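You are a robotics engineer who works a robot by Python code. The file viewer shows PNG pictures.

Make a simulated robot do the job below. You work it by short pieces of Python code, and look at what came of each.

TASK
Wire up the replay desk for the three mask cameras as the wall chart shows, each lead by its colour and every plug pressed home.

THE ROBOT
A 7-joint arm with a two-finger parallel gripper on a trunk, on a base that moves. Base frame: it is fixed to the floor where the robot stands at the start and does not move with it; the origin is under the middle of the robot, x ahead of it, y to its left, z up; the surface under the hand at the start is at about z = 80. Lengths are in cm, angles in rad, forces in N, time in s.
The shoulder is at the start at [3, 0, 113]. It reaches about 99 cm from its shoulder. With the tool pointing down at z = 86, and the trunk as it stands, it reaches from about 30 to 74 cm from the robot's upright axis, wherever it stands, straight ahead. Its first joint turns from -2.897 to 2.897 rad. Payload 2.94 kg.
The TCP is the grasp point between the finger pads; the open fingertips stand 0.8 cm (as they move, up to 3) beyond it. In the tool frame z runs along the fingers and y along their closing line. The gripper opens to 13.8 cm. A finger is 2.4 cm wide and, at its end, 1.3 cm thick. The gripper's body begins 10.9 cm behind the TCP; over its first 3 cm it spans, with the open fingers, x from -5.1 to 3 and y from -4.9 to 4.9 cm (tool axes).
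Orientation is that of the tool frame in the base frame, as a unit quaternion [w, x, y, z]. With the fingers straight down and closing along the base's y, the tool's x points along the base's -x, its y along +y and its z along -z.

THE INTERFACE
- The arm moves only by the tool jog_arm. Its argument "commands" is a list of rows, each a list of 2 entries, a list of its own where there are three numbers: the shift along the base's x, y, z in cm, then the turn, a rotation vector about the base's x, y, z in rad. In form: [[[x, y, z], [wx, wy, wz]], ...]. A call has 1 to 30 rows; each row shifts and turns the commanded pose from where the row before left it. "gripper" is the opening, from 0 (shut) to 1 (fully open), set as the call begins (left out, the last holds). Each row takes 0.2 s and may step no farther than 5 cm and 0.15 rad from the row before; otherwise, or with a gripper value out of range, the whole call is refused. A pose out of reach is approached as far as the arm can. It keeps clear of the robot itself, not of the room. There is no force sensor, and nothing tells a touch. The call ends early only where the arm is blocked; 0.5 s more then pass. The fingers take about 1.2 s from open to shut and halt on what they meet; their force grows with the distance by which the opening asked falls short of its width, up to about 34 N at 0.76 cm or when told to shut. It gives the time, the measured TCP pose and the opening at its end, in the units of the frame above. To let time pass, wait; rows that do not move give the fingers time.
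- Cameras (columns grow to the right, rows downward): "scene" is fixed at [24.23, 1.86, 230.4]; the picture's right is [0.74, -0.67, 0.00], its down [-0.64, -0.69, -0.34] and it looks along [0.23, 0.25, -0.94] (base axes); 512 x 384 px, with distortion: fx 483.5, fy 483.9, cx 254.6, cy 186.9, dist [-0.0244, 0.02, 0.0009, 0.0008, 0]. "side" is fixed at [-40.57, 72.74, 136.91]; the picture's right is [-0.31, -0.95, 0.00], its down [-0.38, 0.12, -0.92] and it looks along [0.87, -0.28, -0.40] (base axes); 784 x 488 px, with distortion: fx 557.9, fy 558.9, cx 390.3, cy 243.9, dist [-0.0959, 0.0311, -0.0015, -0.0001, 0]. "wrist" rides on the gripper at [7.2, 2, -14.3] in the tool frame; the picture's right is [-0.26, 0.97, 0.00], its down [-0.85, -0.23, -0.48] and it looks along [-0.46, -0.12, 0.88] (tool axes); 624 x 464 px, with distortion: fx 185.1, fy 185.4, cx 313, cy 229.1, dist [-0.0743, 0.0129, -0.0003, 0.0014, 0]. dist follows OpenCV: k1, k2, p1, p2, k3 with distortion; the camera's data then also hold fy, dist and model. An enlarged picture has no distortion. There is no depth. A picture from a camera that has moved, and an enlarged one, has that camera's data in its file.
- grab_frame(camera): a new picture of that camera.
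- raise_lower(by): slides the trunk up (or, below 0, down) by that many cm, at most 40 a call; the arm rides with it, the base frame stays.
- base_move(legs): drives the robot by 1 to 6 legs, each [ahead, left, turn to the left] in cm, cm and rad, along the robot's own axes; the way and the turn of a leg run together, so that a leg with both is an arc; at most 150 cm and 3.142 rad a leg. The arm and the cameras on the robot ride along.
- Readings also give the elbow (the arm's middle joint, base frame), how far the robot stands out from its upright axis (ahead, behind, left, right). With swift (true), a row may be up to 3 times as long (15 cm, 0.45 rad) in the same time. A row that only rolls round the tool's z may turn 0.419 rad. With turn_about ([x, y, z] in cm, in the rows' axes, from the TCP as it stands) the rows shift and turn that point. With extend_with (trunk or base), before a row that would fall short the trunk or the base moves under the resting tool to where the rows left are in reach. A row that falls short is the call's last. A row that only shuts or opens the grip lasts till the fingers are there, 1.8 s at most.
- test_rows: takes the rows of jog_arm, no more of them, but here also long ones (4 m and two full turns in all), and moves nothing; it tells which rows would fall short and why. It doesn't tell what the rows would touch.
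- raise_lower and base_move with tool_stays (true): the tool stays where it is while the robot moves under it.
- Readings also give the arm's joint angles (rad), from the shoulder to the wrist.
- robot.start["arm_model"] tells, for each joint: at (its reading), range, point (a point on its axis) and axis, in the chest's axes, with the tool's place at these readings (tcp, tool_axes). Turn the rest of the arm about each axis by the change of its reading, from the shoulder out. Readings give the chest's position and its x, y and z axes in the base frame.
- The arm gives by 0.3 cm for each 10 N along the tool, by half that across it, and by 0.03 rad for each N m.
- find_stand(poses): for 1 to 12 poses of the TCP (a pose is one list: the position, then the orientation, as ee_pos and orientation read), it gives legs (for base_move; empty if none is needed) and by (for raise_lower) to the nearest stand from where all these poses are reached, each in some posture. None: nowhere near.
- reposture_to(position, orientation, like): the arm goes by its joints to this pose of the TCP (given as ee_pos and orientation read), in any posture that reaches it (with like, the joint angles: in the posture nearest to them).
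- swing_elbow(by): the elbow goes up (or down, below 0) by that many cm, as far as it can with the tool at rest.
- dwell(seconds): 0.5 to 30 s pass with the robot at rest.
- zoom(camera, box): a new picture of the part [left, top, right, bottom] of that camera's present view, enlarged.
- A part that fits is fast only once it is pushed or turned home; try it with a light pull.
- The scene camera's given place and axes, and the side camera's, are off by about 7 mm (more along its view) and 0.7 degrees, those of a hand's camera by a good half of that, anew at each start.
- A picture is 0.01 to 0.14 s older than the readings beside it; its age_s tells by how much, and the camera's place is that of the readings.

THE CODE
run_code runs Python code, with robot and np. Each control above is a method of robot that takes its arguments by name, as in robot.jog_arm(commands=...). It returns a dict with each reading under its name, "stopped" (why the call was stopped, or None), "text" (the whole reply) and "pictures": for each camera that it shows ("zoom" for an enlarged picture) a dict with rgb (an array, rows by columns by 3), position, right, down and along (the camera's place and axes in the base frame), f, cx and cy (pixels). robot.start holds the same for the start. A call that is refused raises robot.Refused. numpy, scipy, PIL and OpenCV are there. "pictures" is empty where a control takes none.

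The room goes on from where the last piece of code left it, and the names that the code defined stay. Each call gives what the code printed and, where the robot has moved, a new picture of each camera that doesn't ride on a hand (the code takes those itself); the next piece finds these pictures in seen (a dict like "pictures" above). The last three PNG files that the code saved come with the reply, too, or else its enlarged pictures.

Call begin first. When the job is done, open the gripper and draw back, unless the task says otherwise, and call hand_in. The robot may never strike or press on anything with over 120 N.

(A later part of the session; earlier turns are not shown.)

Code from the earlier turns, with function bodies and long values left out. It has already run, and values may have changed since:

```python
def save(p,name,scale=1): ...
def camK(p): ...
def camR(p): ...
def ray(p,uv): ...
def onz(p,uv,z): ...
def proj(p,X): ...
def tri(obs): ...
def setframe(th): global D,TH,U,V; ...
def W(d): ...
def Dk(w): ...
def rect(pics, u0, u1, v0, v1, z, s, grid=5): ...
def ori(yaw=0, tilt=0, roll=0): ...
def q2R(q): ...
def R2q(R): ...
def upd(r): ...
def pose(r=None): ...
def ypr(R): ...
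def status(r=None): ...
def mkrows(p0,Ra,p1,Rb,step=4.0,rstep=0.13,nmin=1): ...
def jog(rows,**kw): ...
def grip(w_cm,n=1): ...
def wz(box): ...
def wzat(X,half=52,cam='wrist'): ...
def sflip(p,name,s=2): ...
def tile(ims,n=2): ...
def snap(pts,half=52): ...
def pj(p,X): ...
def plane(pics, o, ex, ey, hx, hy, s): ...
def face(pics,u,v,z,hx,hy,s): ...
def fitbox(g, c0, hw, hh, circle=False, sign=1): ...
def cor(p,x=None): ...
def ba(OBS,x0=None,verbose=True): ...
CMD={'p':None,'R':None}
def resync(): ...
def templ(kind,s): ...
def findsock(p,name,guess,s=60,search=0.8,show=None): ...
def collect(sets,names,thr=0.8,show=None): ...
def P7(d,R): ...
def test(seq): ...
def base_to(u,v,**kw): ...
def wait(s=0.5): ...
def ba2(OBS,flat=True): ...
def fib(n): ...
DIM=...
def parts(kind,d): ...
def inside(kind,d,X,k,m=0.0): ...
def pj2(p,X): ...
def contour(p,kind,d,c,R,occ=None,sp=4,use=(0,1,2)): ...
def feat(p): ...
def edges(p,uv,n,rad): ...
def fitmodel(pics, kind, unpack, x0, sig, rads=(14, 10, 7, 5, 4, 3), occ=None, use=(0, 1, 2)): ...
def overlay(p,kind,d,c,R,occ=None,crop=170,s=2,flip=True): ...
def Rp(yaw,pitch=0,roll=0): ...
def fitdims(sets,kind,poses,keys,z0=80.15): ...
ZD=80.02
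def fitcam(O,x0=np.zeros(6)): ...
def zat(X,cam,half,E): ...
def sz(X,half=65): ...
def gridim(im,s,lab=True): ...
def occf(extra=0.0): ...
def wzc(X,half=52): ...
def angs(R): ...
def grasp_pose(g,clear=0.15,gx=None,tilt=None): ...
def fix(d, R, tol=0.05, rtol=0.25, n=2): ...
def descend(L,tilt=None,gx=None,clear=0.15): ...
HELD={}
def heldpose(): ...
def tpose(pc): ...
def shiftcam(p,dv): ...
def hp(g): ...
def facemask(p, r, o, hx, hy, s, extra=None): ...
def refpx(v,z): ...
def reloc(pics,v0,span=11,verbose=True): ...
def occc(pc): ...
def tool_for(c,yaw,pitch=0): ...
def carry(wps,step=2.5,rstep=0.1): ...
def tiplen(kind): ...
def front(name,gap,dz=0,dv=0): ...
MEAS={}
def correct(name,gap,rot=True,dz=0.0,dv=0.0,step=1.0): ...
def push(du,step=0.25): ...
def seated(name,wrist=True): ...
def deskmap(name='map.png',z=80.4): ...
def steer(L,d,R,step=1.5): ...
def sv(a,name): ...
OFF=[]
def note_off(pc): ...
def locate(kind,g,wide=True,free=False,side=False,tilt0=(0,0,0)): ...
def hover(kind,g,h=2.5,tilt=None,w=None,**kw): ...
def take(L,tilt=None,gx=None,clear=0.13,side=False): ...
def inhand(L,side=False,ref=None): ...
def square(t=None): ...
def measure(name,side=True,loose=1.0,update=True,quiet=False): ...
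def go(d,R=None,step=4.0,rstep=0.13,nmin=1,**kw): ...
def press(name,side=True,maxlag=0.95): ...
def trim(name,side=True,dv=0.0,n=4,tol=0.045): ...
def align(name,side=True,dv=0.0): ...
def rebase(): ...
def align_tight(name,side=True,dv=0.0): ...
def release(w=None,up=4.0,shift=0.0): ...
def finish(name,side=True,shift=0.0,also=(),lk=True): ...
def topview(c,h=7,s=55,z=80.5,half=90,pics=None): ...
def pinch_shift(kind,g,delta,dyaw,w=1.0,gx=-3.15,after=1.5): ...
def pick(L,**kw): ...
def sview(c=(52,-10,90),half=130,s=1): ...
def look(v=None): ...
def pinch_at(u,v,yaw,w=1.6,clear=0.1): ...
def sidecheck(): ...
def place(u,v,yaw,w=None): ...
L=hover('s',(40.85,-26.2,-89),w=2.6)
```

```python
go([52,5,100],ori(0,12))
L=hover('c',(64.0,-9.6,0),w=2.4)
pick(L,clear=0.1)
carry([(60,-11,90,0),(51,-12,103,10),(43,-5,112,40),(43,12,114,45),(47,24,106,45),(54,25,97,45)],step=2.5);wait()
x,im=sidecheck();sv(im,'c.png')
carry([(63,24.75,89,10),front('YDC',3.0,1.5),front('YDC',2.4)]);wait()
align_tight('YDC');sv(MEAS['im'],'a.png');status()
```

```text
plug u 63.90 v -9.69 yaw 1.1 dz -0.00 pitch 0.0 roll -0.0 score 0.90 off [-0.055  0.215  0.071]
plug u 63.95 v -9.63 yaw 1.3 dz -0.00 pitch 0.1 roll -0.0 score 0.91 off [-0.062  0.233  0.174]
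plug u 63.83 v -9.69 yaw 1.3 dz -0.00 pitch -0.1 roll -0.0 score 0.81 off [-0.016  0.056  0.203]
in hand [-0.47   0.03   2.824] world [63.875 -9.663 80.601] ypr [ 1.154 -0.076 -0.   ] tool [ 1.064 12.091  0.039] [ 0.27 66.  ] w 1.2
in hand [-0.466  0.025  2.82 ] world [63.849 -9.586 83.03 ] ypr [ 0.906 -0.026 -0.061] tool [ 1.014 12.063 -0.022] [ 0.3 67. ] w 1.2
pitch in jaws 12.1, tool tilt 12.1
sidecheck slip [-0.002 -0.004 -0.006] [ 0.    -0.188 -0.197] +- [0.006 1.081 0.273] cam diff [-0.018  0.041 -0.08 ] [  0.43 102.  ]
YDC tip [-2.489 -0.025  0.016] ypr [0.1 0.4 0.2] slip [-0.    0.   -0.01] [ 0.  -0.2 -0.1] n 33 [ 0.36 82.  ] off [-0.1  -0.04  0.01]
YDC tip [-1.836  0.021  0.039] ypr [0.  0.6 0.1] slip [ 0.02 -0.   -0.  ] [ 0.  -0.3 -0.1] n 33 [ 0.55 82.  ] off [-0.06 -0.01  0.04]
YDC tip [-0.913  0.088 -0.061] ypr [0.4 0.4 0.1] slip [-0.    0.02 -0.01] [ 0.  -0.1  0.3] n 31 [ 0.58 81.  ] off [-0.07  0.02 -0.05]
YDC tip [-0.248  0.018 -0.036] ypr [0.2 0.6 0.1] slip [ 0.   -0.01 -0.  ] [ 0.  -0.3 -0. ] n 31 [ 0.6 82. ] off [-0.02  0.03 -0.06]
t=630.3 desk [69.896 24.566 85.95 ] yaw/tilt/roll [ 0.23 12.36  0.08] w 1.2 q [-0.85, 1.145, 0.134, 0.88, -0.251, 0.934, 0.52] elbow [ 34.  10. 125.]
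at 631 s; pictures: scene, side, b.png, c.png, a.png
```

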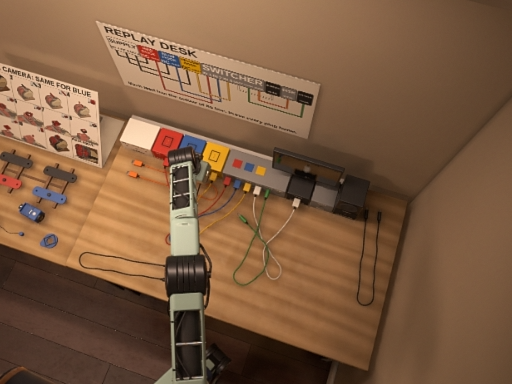

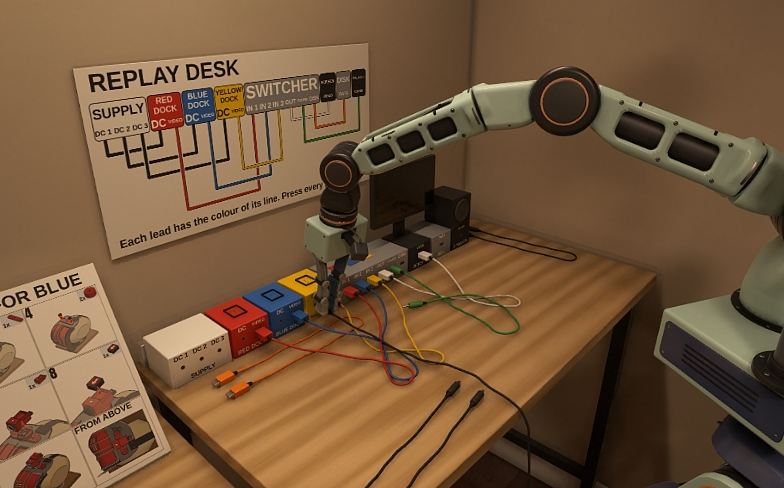

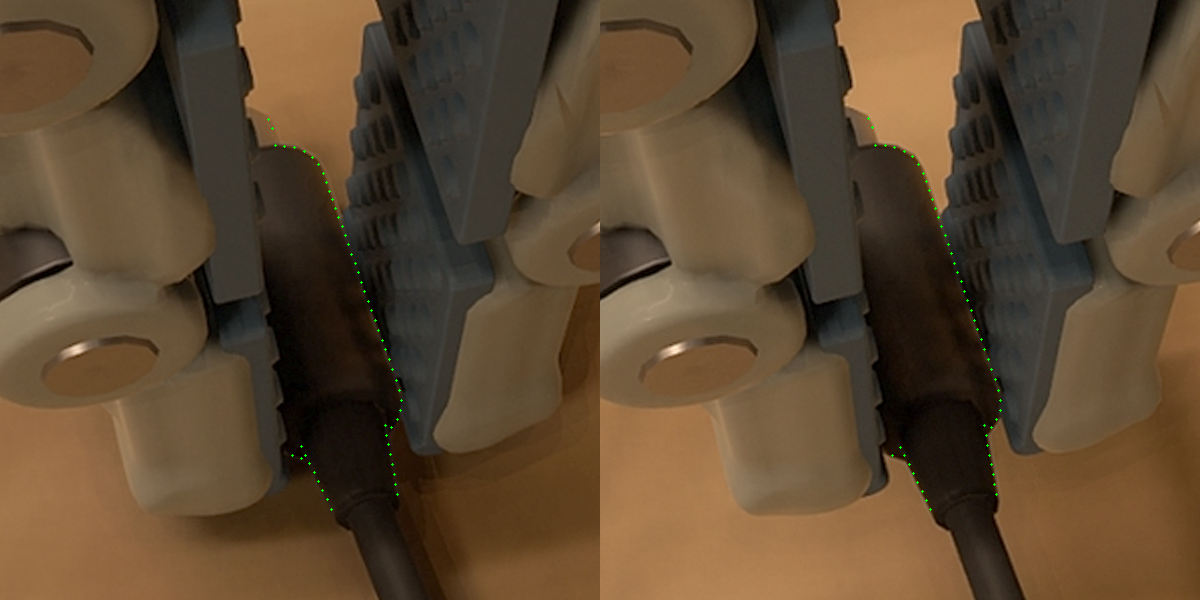

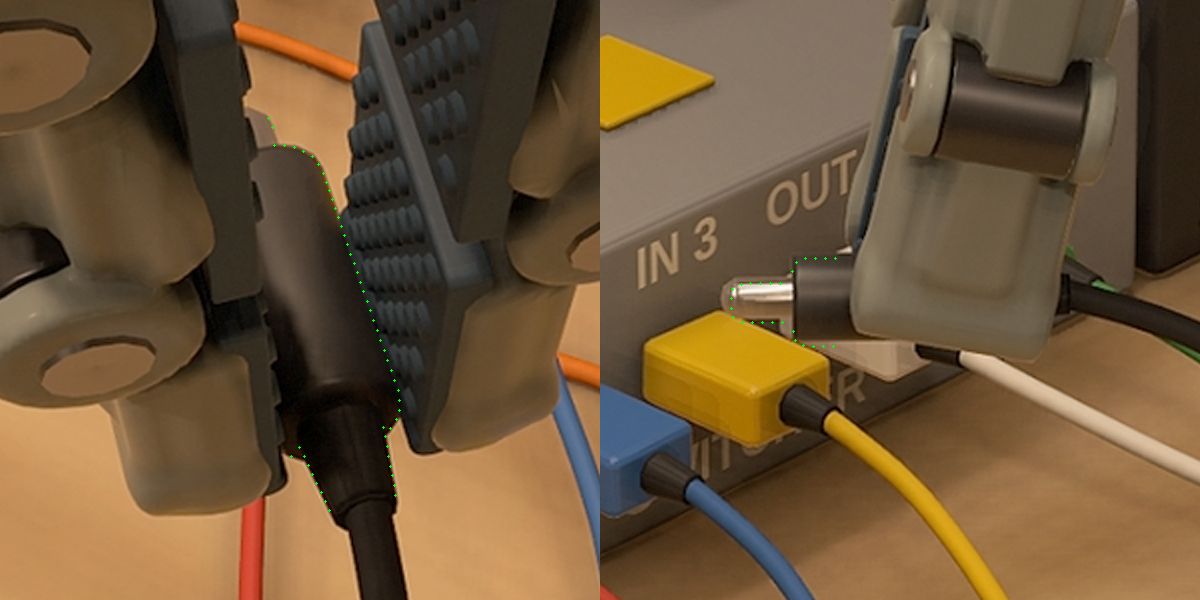

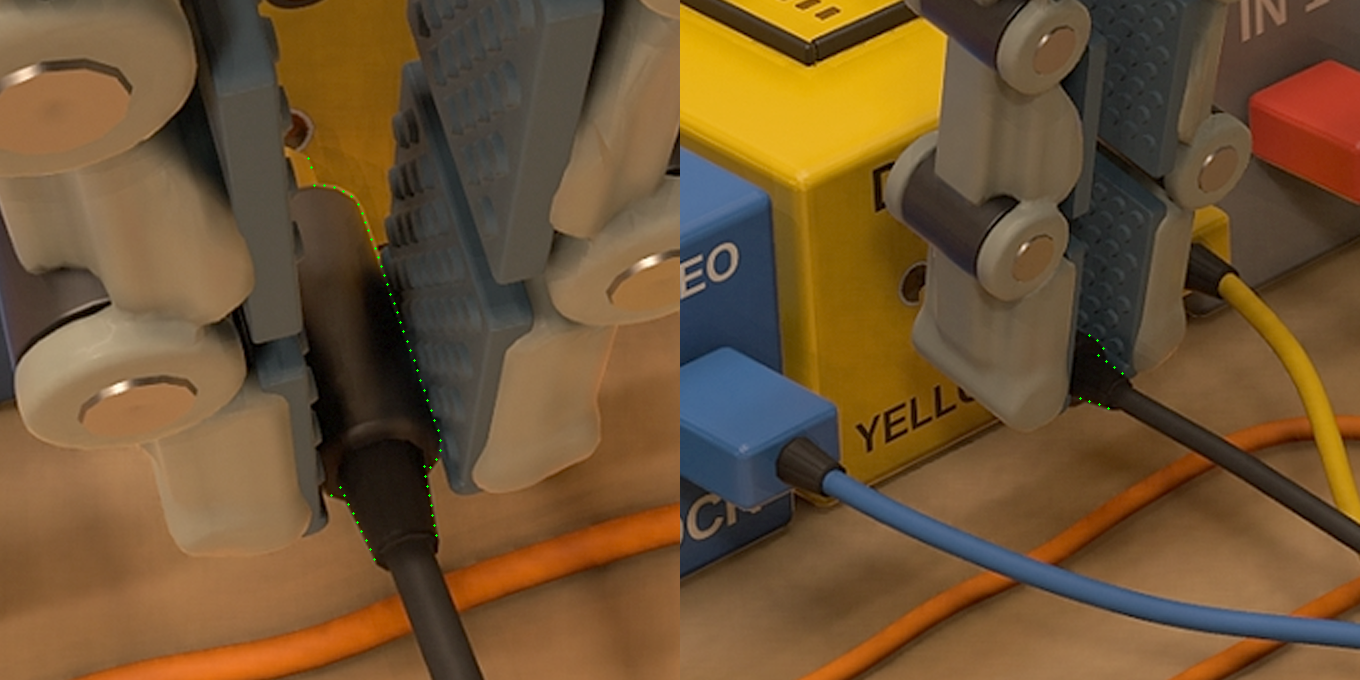

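```python
DIM['c']['sl']=0.95;DIM['c']['ch']=0.2
measure('YDC');MEAS['base']=MEAS['off'].copy()
ok=finish('YDC',shift=0.03,also=('YV',))
sv(sview((32,17,74),110,1),'b.png')
```

```text
YDC tip [-0.123 -0.003 -0.041] ypr [-0.1  0.6  0.1] slip [ 0.   -0.01 -0.  ] [ 0.  -0.3 -0.2] n 31 [ 0.46 66.  ] off [-0.02  0.03 -0.06]
YDC tip [ 0.234 -0.035 -0.058] ypr [-0.2  0.2  0.1] slip [ 0.01 -0.   -0.01] [-0.  -0.3 -0.2] n 31 [ 0.54 54.  ] off [-0.07  0.01 -0.06]
YDC tip [ 0.402 -0.038 -0.06 ] ypr [-0.2  0.1  0.1] slip [ 0.01 -0.   -0.  ] [-0.  -0.3 -0.3] n 31 [ 0.58 53.  ] off [-0.26  0.01 -0.05]
YDC tip [ 0.58  -0.037 -0.076] ypr [-0.2 -0.4  0. ] slip [-0.    0.   -0.01] [ 0.  -0.2 -0.3] n 31 [ 0.46 53.  ] off [-0.41  0.01 -0.03]
YDC tip [ 0.871  0.007 -0.079] ypr [ 0.3 -0.4  0. ] slip [-0.    0.02 -0.01] [ 0.  -0.1  0.2] n 31 [ 0.43 79.  ] off [-0.47  0.02 -0.03]
YDC tip [ 1.043 -0.024 -0.087] ypr [-0.2 -0.8 -0. ] slip [-0.   -0.01 -0.  ] [-0.  -0.1 -0.2] n 31 [ 0.38 45.  ] off [-0.63  0.02 -0.01]
YDC tip [ 1.036 -0.03  -0.069] ypr [-0.1  0.3  0.1] slip [ 0.  0. -0.] [ 0.  -0.1 -0.2] n 31 [ 0.4 46. ] off [ 0.05  0.01 -0.06]
depth 1.043, under light pull 1.036 (lag -0.06) True
opened 1.56 1.1000000000000227
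YDC body offset from home (u,v,z) [0.046 0.026 0.02 ] ypr [ 1.2  2.1 -0. ] [  0.67 122.  ]
YV body offset from home (u,v,z) [ 0.048  0.035 -0.048] ypr [ 0.4 -1.   1.5] [  0.51 128.  ]
at 647 s; pictures: scene, side, a.png, map.png, b.png
```

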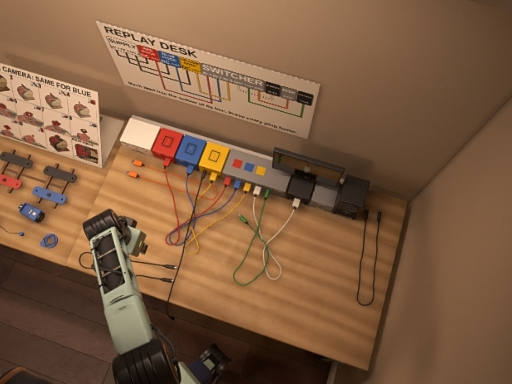

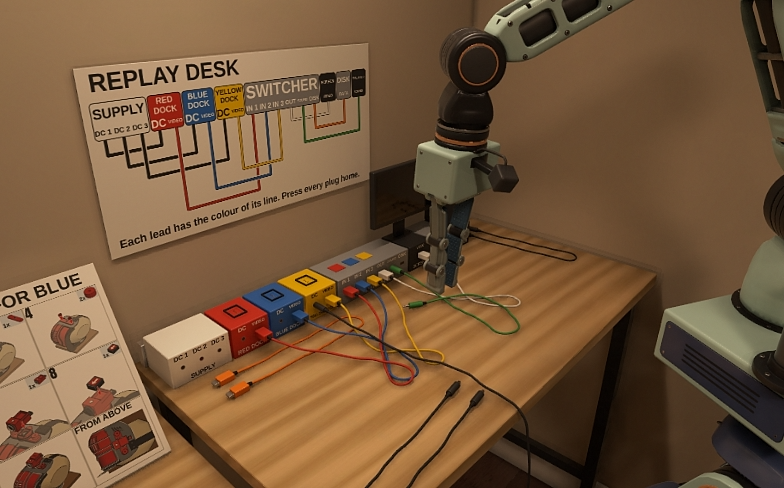

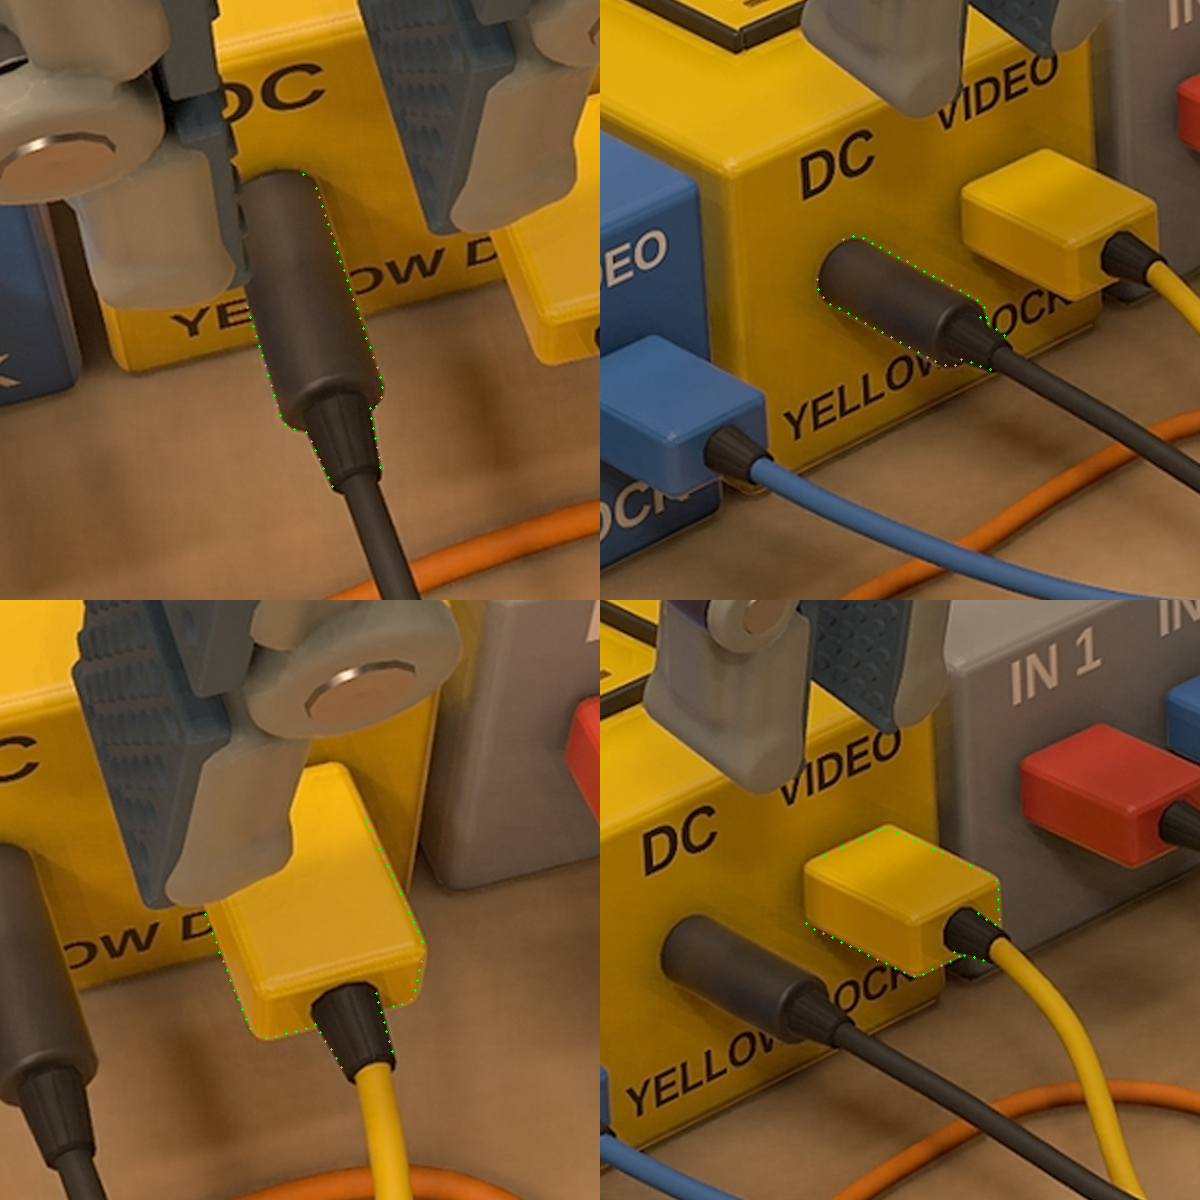

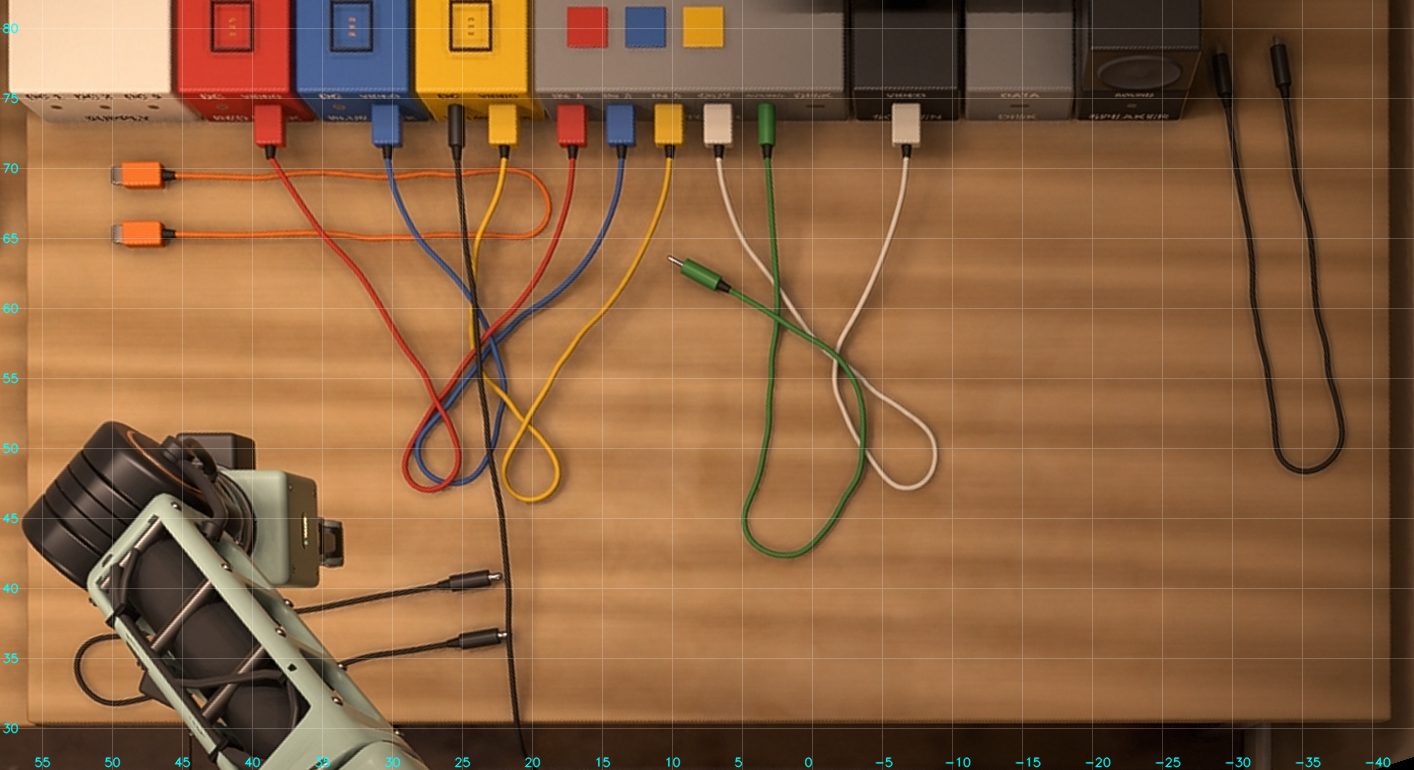

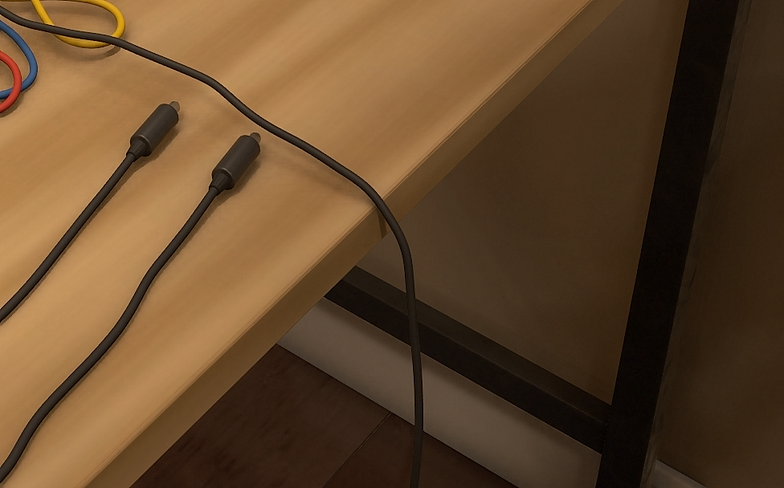

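```python
go([36,24,96],ori(3,0));go([33.3,21.1,88],ori(3,0),gripper=4/13.8);wait()
sv(topview([35,21],h=7,z=80.8),'a.png')
p=cor(robot.grab_frame(camera='wrist')['pictures']['wrist']);sflip(p,'b.png');status()
```

```text
t=649.7 desk [33.286 20.977 88.04 ] yaw/tilt/roll [3.13 0.17 0.19] w 3.95 q [-0.972, 0.443, 0.192, 2.196, -0.164, 0.511, 0.733] elbow [ 19.   7. 144.]
at 650 s; pictures: scene, side, a.png, b.png
```

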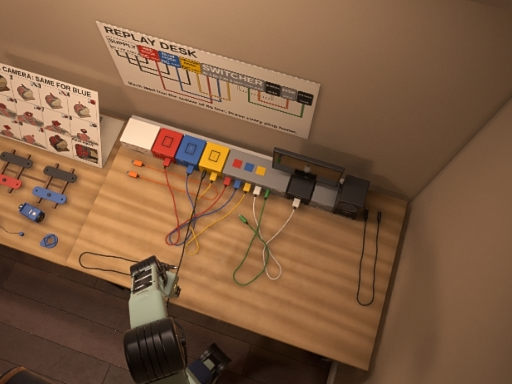

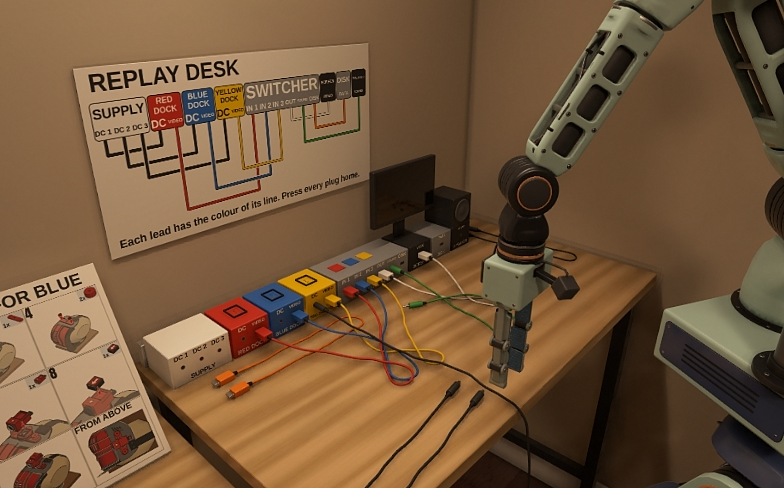

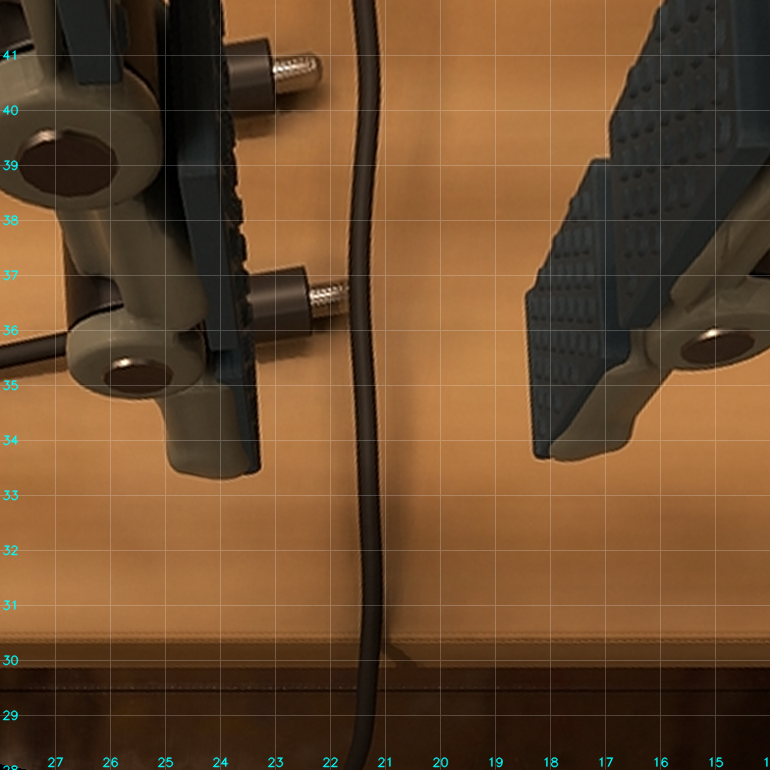

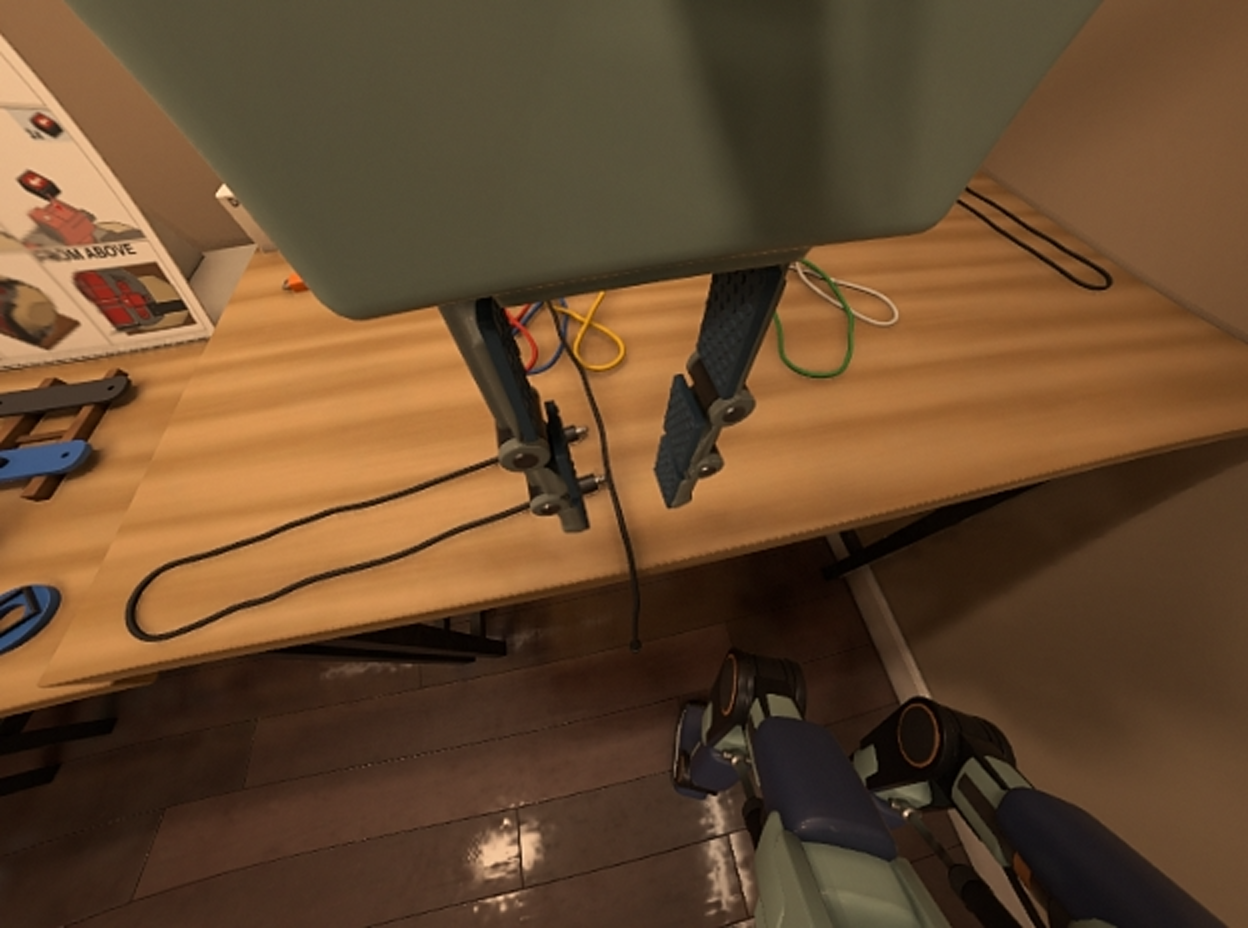

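```python
pinch_at(33.2,21.32,3,w=2.0,clear=0.15)
for d,y in (([35,20,90],3),([40,17,99],10),([47,14,106],20),([52,13,110],25)):
    go(d,ori(y,0),step=1.5)
wait(2)
sv(sview((42,13,90),130,2),'a.png');status()
```

```text
pinch 0.23 [ 0.008  0.07  -0.08 ]
t=664.3 desk [ 51.878  13.109 109.9  ] yaw/tilt/roll [24.97  0.21  0.15] w 0.23 q [-0.607, 0.414, 0.255, 1.48, -0.103, 1.257, -0.066] elbow [ 20.   1. 145.]
at 664 s; pictures: scene, side, a.png
```

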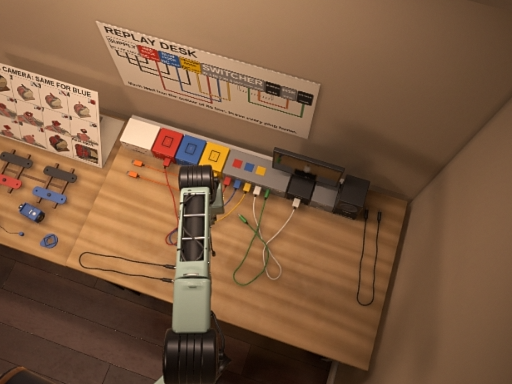

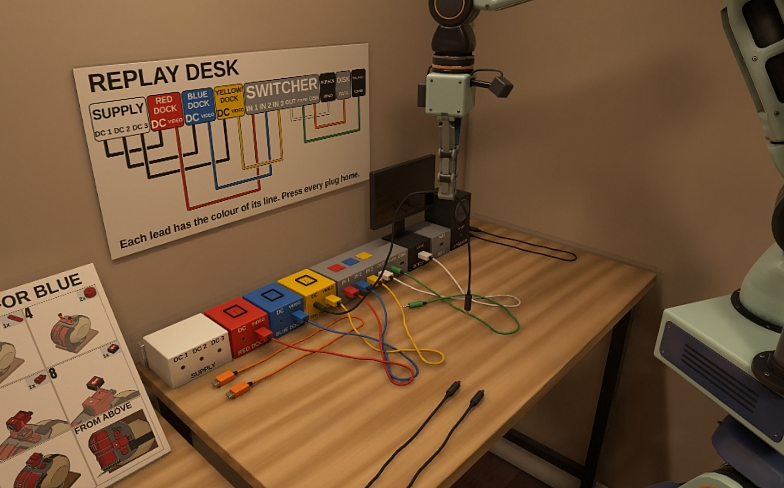

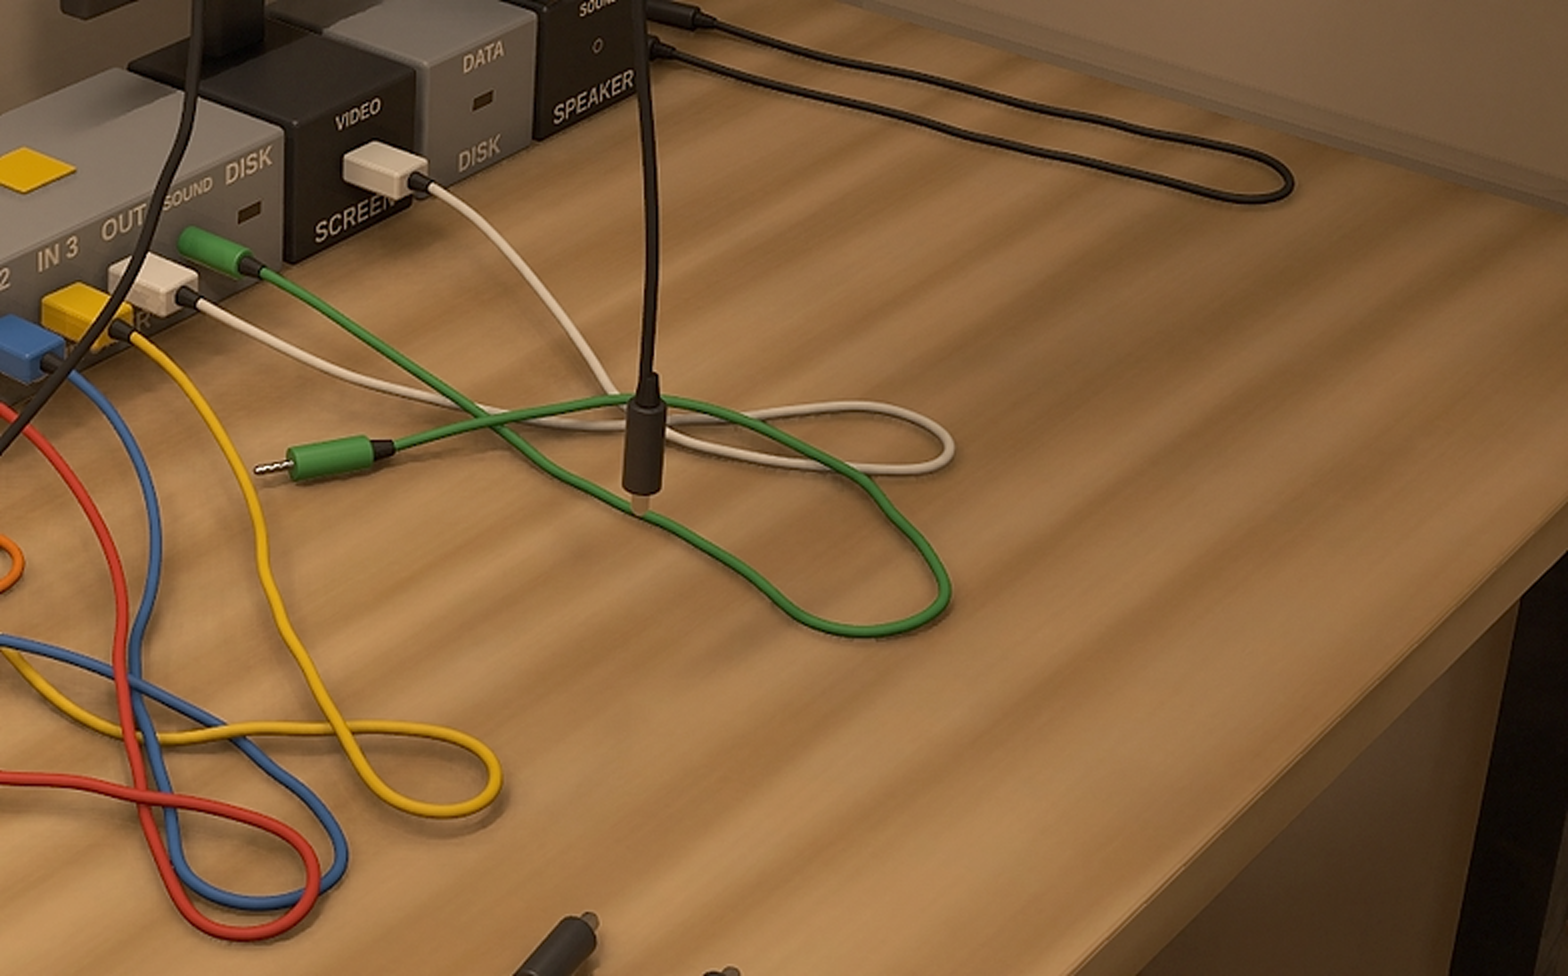

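```python
base_to(0,20);wait(1);status()
go([55,40,109],ori(-40,0),step=1.5);wait(2)
i0=sview((52,40,90),150)
go([54.5,39.5,102.5],ori(-45,0),step=1);go([50.5,36,94],ori(-55,0),step=1);go([46,32,85.5],ori(-65,0),step=1);wait()
i1=sview((50,38,83),150)
sv(np.hstack([i0,i1]),'a.png')
```

```text
base [  0.09   20.329 112.88 ] [-9.51, 17.54, 0.002]
t=670.3 desk [ 52.313  33.646 109.87 ] yaw/tilt/roll [24.97  0.21  0.15] w 0.23 q [-0.607, 0.414, 0.255, 1.48, -0.103, 1.257, -0.066] elbow [ 20.  22. 144.]
at 683 s; pictures: scene, side, a.png
```

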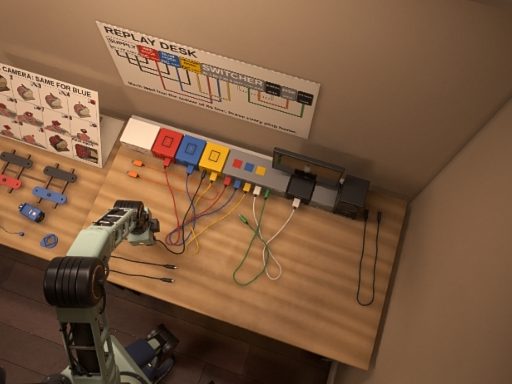

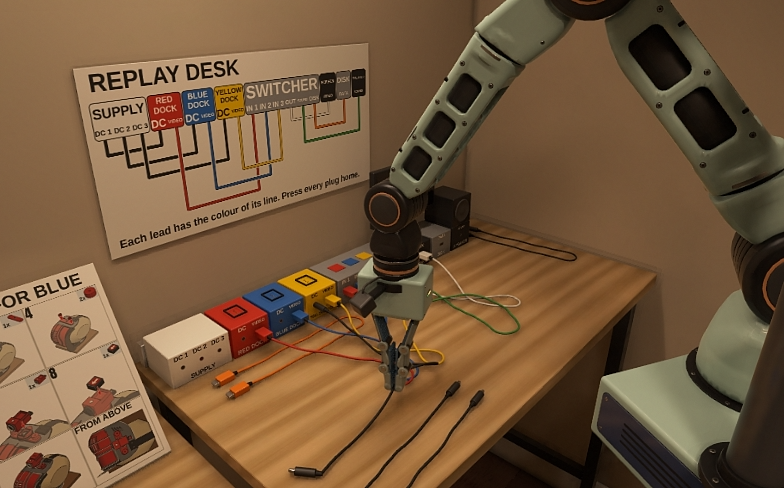

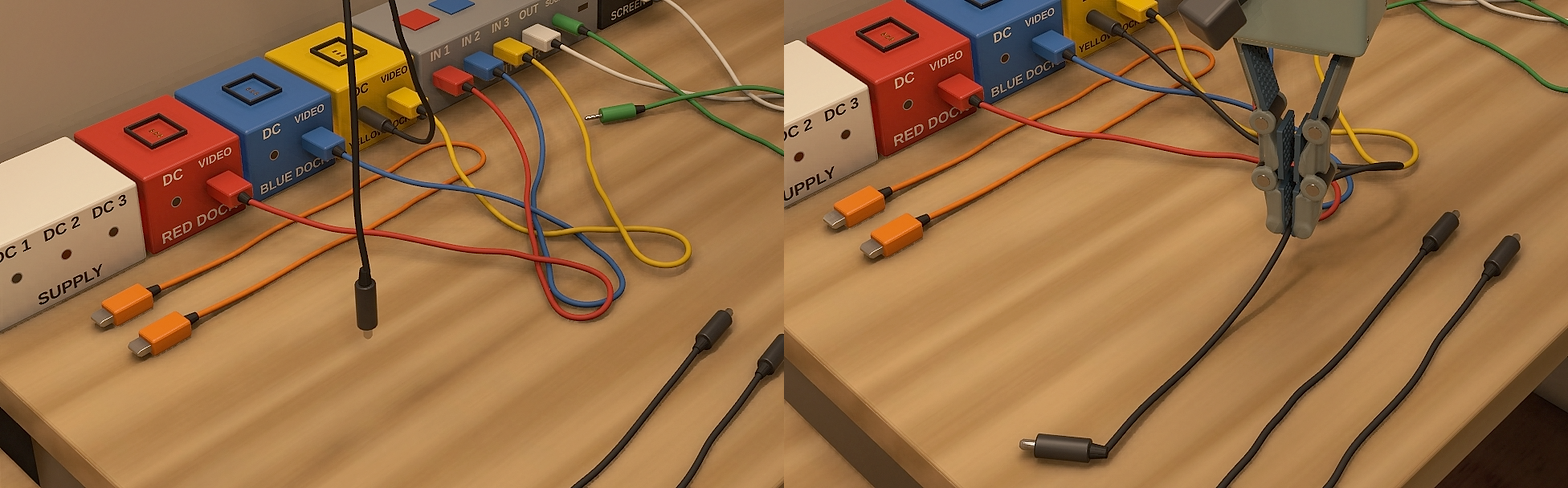

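```python
go(Dk(CMD['p'])-[0,0,1.2],step=0.6);grip(1.8);go(Dk(CMD['p'])+[0,0,6],step=1.5)
go([45,25,100],ori(0,8));base_to(0,-2);look()
```

```text
base [  0.078  -2.242 112.82 ] [1.28, -2.26, 0.004]
at 694 s; pictures: scene, side, map.png
```

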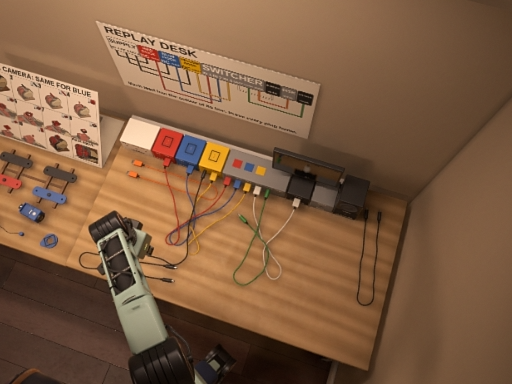

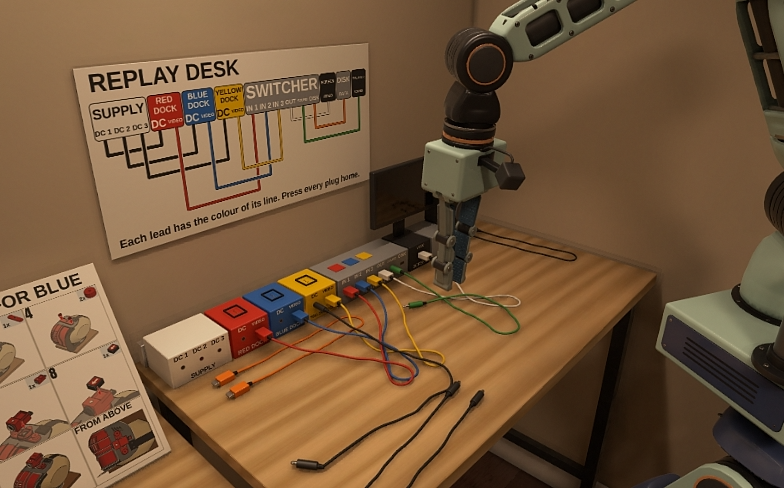

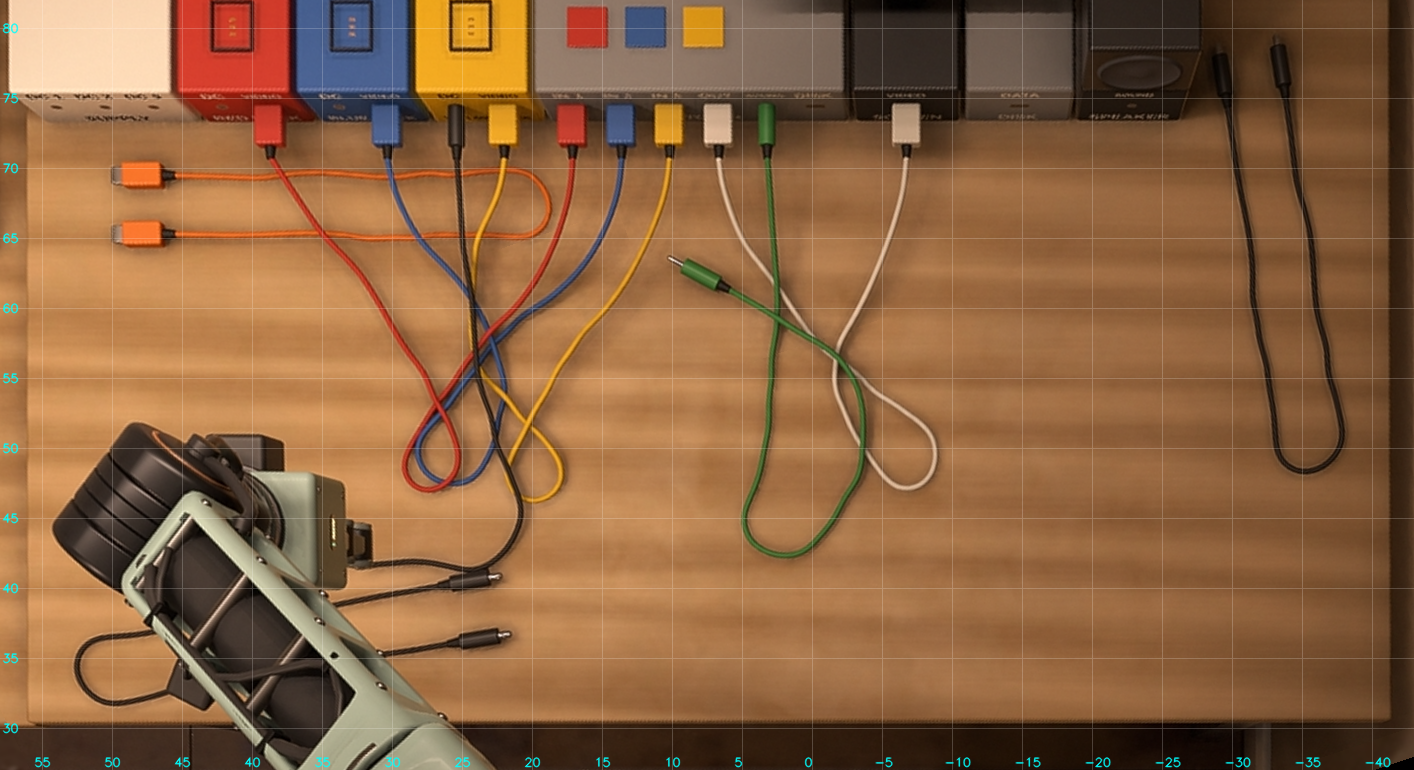

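```python
status()
print(DIM)
look()
```

```text
t=693.9 desk [ 39.773  27.746 103.91 ] yaw/tilt/roll [-0.15  5.17 -0.15] w 1.77 q [-0.983, 0.346, 0.319, 1.77, -0.206, 0.99, 0.89] elbow [ 16.   4. 146.]
{'v': {'L': np.float64(2.7767642690167036), 'W': np.float64(1.976596324242302), 'H': np.float64(1.216248276835733), 'r': np.float64(0.21404752147874048), 'sl': np.float64(0.8436897302059988), 'sw': np.float64(1.3824202084207238), 'sh': np.float64(0.45169120581240146), 'ch': 0.1, 'cl': np.float64(0.9020094041988852), 'c0': np.float64(0.3856772348435463), 'c1': np.float64(0.26857198955207734)}, 'd': {'L': 2.8, 'W': 1.7, 'H': 1.0, 'r': 0.12, 'sl': 0.9, 'sw': 1.2, 'sh': 0.45, 'ch': 0.1, 'cl': 0.9, 'c0': 0.38, 'c1': 0.26}, 'c': {'L': np.float64(2.896568275898723), 'W': np.float64(1.1642550460896215), 'H': np.float64(1.1642550460896215), 'r': 0.15, 'sl': 0.95, 'sw': np.float64(0.524152238351088), 'sh': np.float64(0.524152238351088), 'ch': 0.2, 'cl': np.float64(0.9399515990149689), 'c0': 0.38, 'c1': 0.26}, 's': {'L': np.float64(2.874510316598082), 'W': np.float64(1.1740032645156435), 'H': np.float64(1.1740032645156435), 'r': 0.15, 'sl': np.float64(1.2857115490070206), 'sw': np.float64(0.3418906758513191), 'sh': np.float64(0.3418906758513191), 'ch': 0.1, 'cl': np.float64(0.8947526850926154), 'c0': 0.38, 'c1': 0.26}}
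at 695 s; pictures: scene, side, map.png
```

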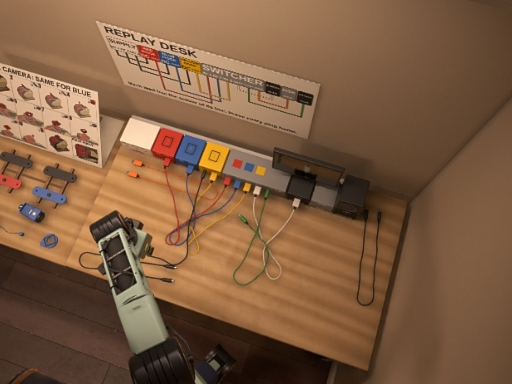

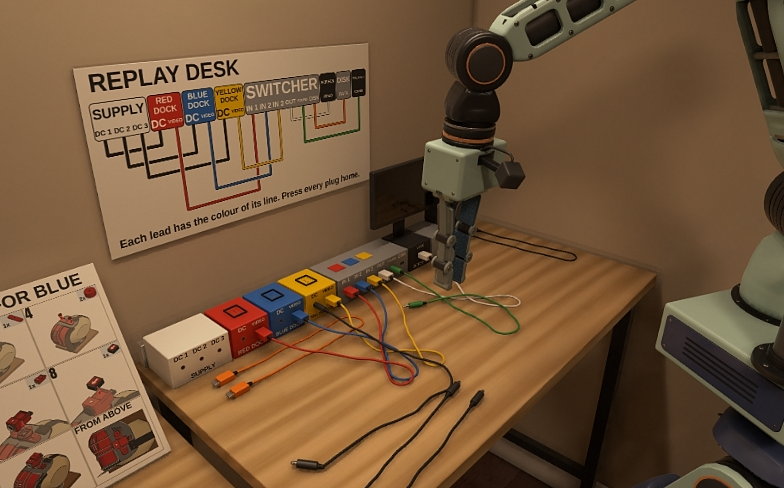

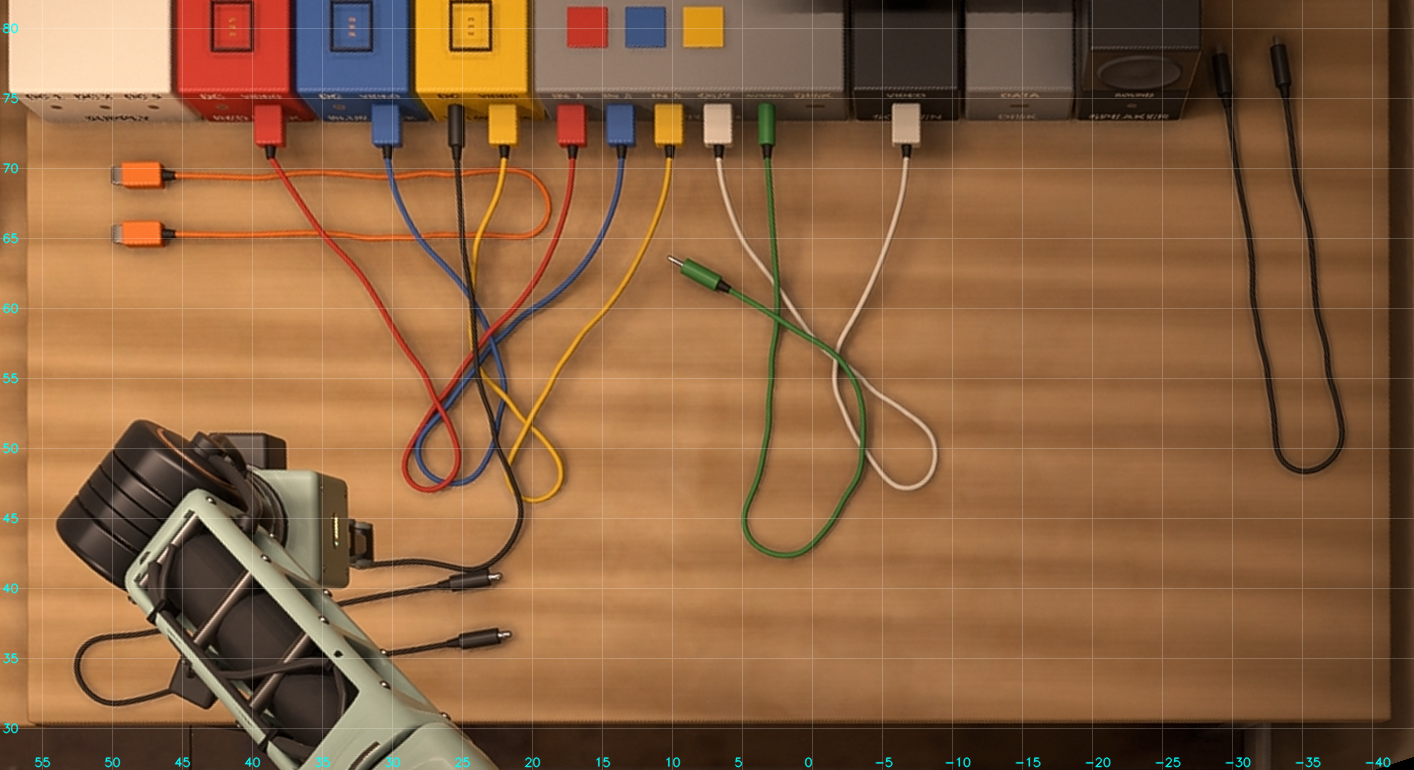

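```python
go([55,10,98],ori(40,10))
L=hover('s',(62.4,7.9,61),w=2.6)
print(L['g'],L['score'])
```

```text
plug u 62.36 v 7.88 yaw 61.8 dz -0.00 pitch 0.0 roll 0.0 score 0.93 off [-0.112  0.192 -0.039]
(np.float64(62.35651529315341), np.float64(7.8760802830296175), np.float64(61.82801975473424)) 0.927758
at 699 s; pictures: scene, side, 1715_zoom.png
```

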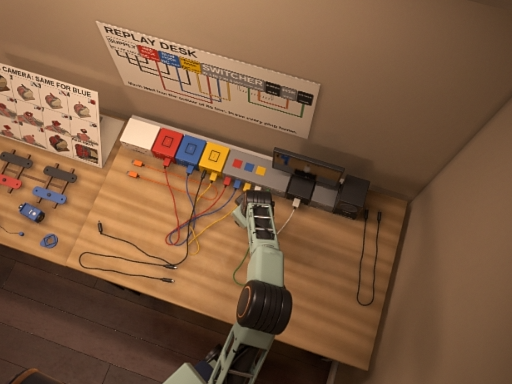

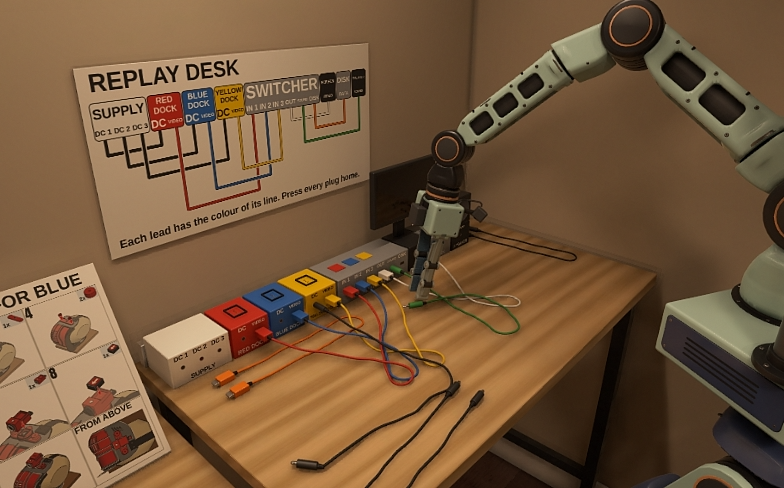

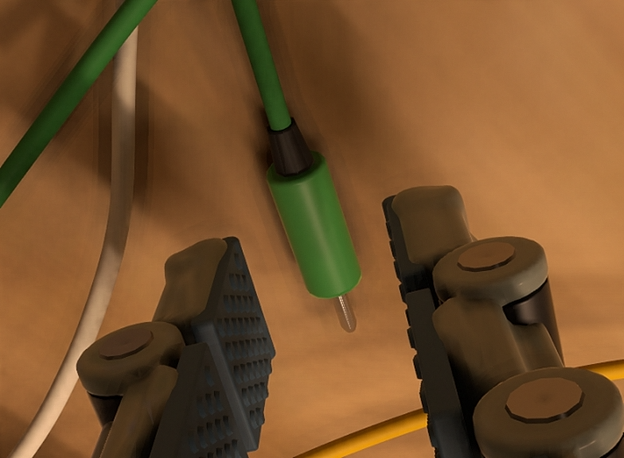

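```python
grip(2.2)
pick(L,clear=0.1)
carry([(61,6,92,50)]);wait()
x,im=sidecheck();sv(im,'a.png')
carry([(59,-4,99,25),(61,-18,94,0),front('SPK',4.0,2.0)]);wait()
deskmap()
```

```text
plug u 62.38 v 7.85 yaw 61.9 dz -0.00 pitch 0.1 roll -0.0 score 0.83 off [-0.071  0.191 -0.039]
plug u 62.36 v 7.84 yaw 62.0 dz -0.00 pitch 0.2 roll -0.0 score 0.84 off [-0.117  0.239 -0.044]
in hand [-0.452  0.016  2.822] world [62.368  7.847 80.605] ypr [60.83   0.169  0.003] tool [61.767 11.871 -0.228] [ 0.29 41.  ] w 1.18
in hand [-0.464  0.008  2.829] world [62.259  7.923 83.138] ypr [60.633  0.024 -0.054] tool [61.672 11.798 -0.284] [ 0.25 38.  ] w 1.18
pitch in jaws 11.8, tool tilt 11.8
sidecheck slip [ 0.015  0.012 -0.001] [-0.     1.015 -0.643] +- [0.006 0.932 0.381] cam diff [0.079 0.05  0.024] [ 0.43 79.  ]
at 711 s; pictures: scene, side, b.png, a.png, map.png
```

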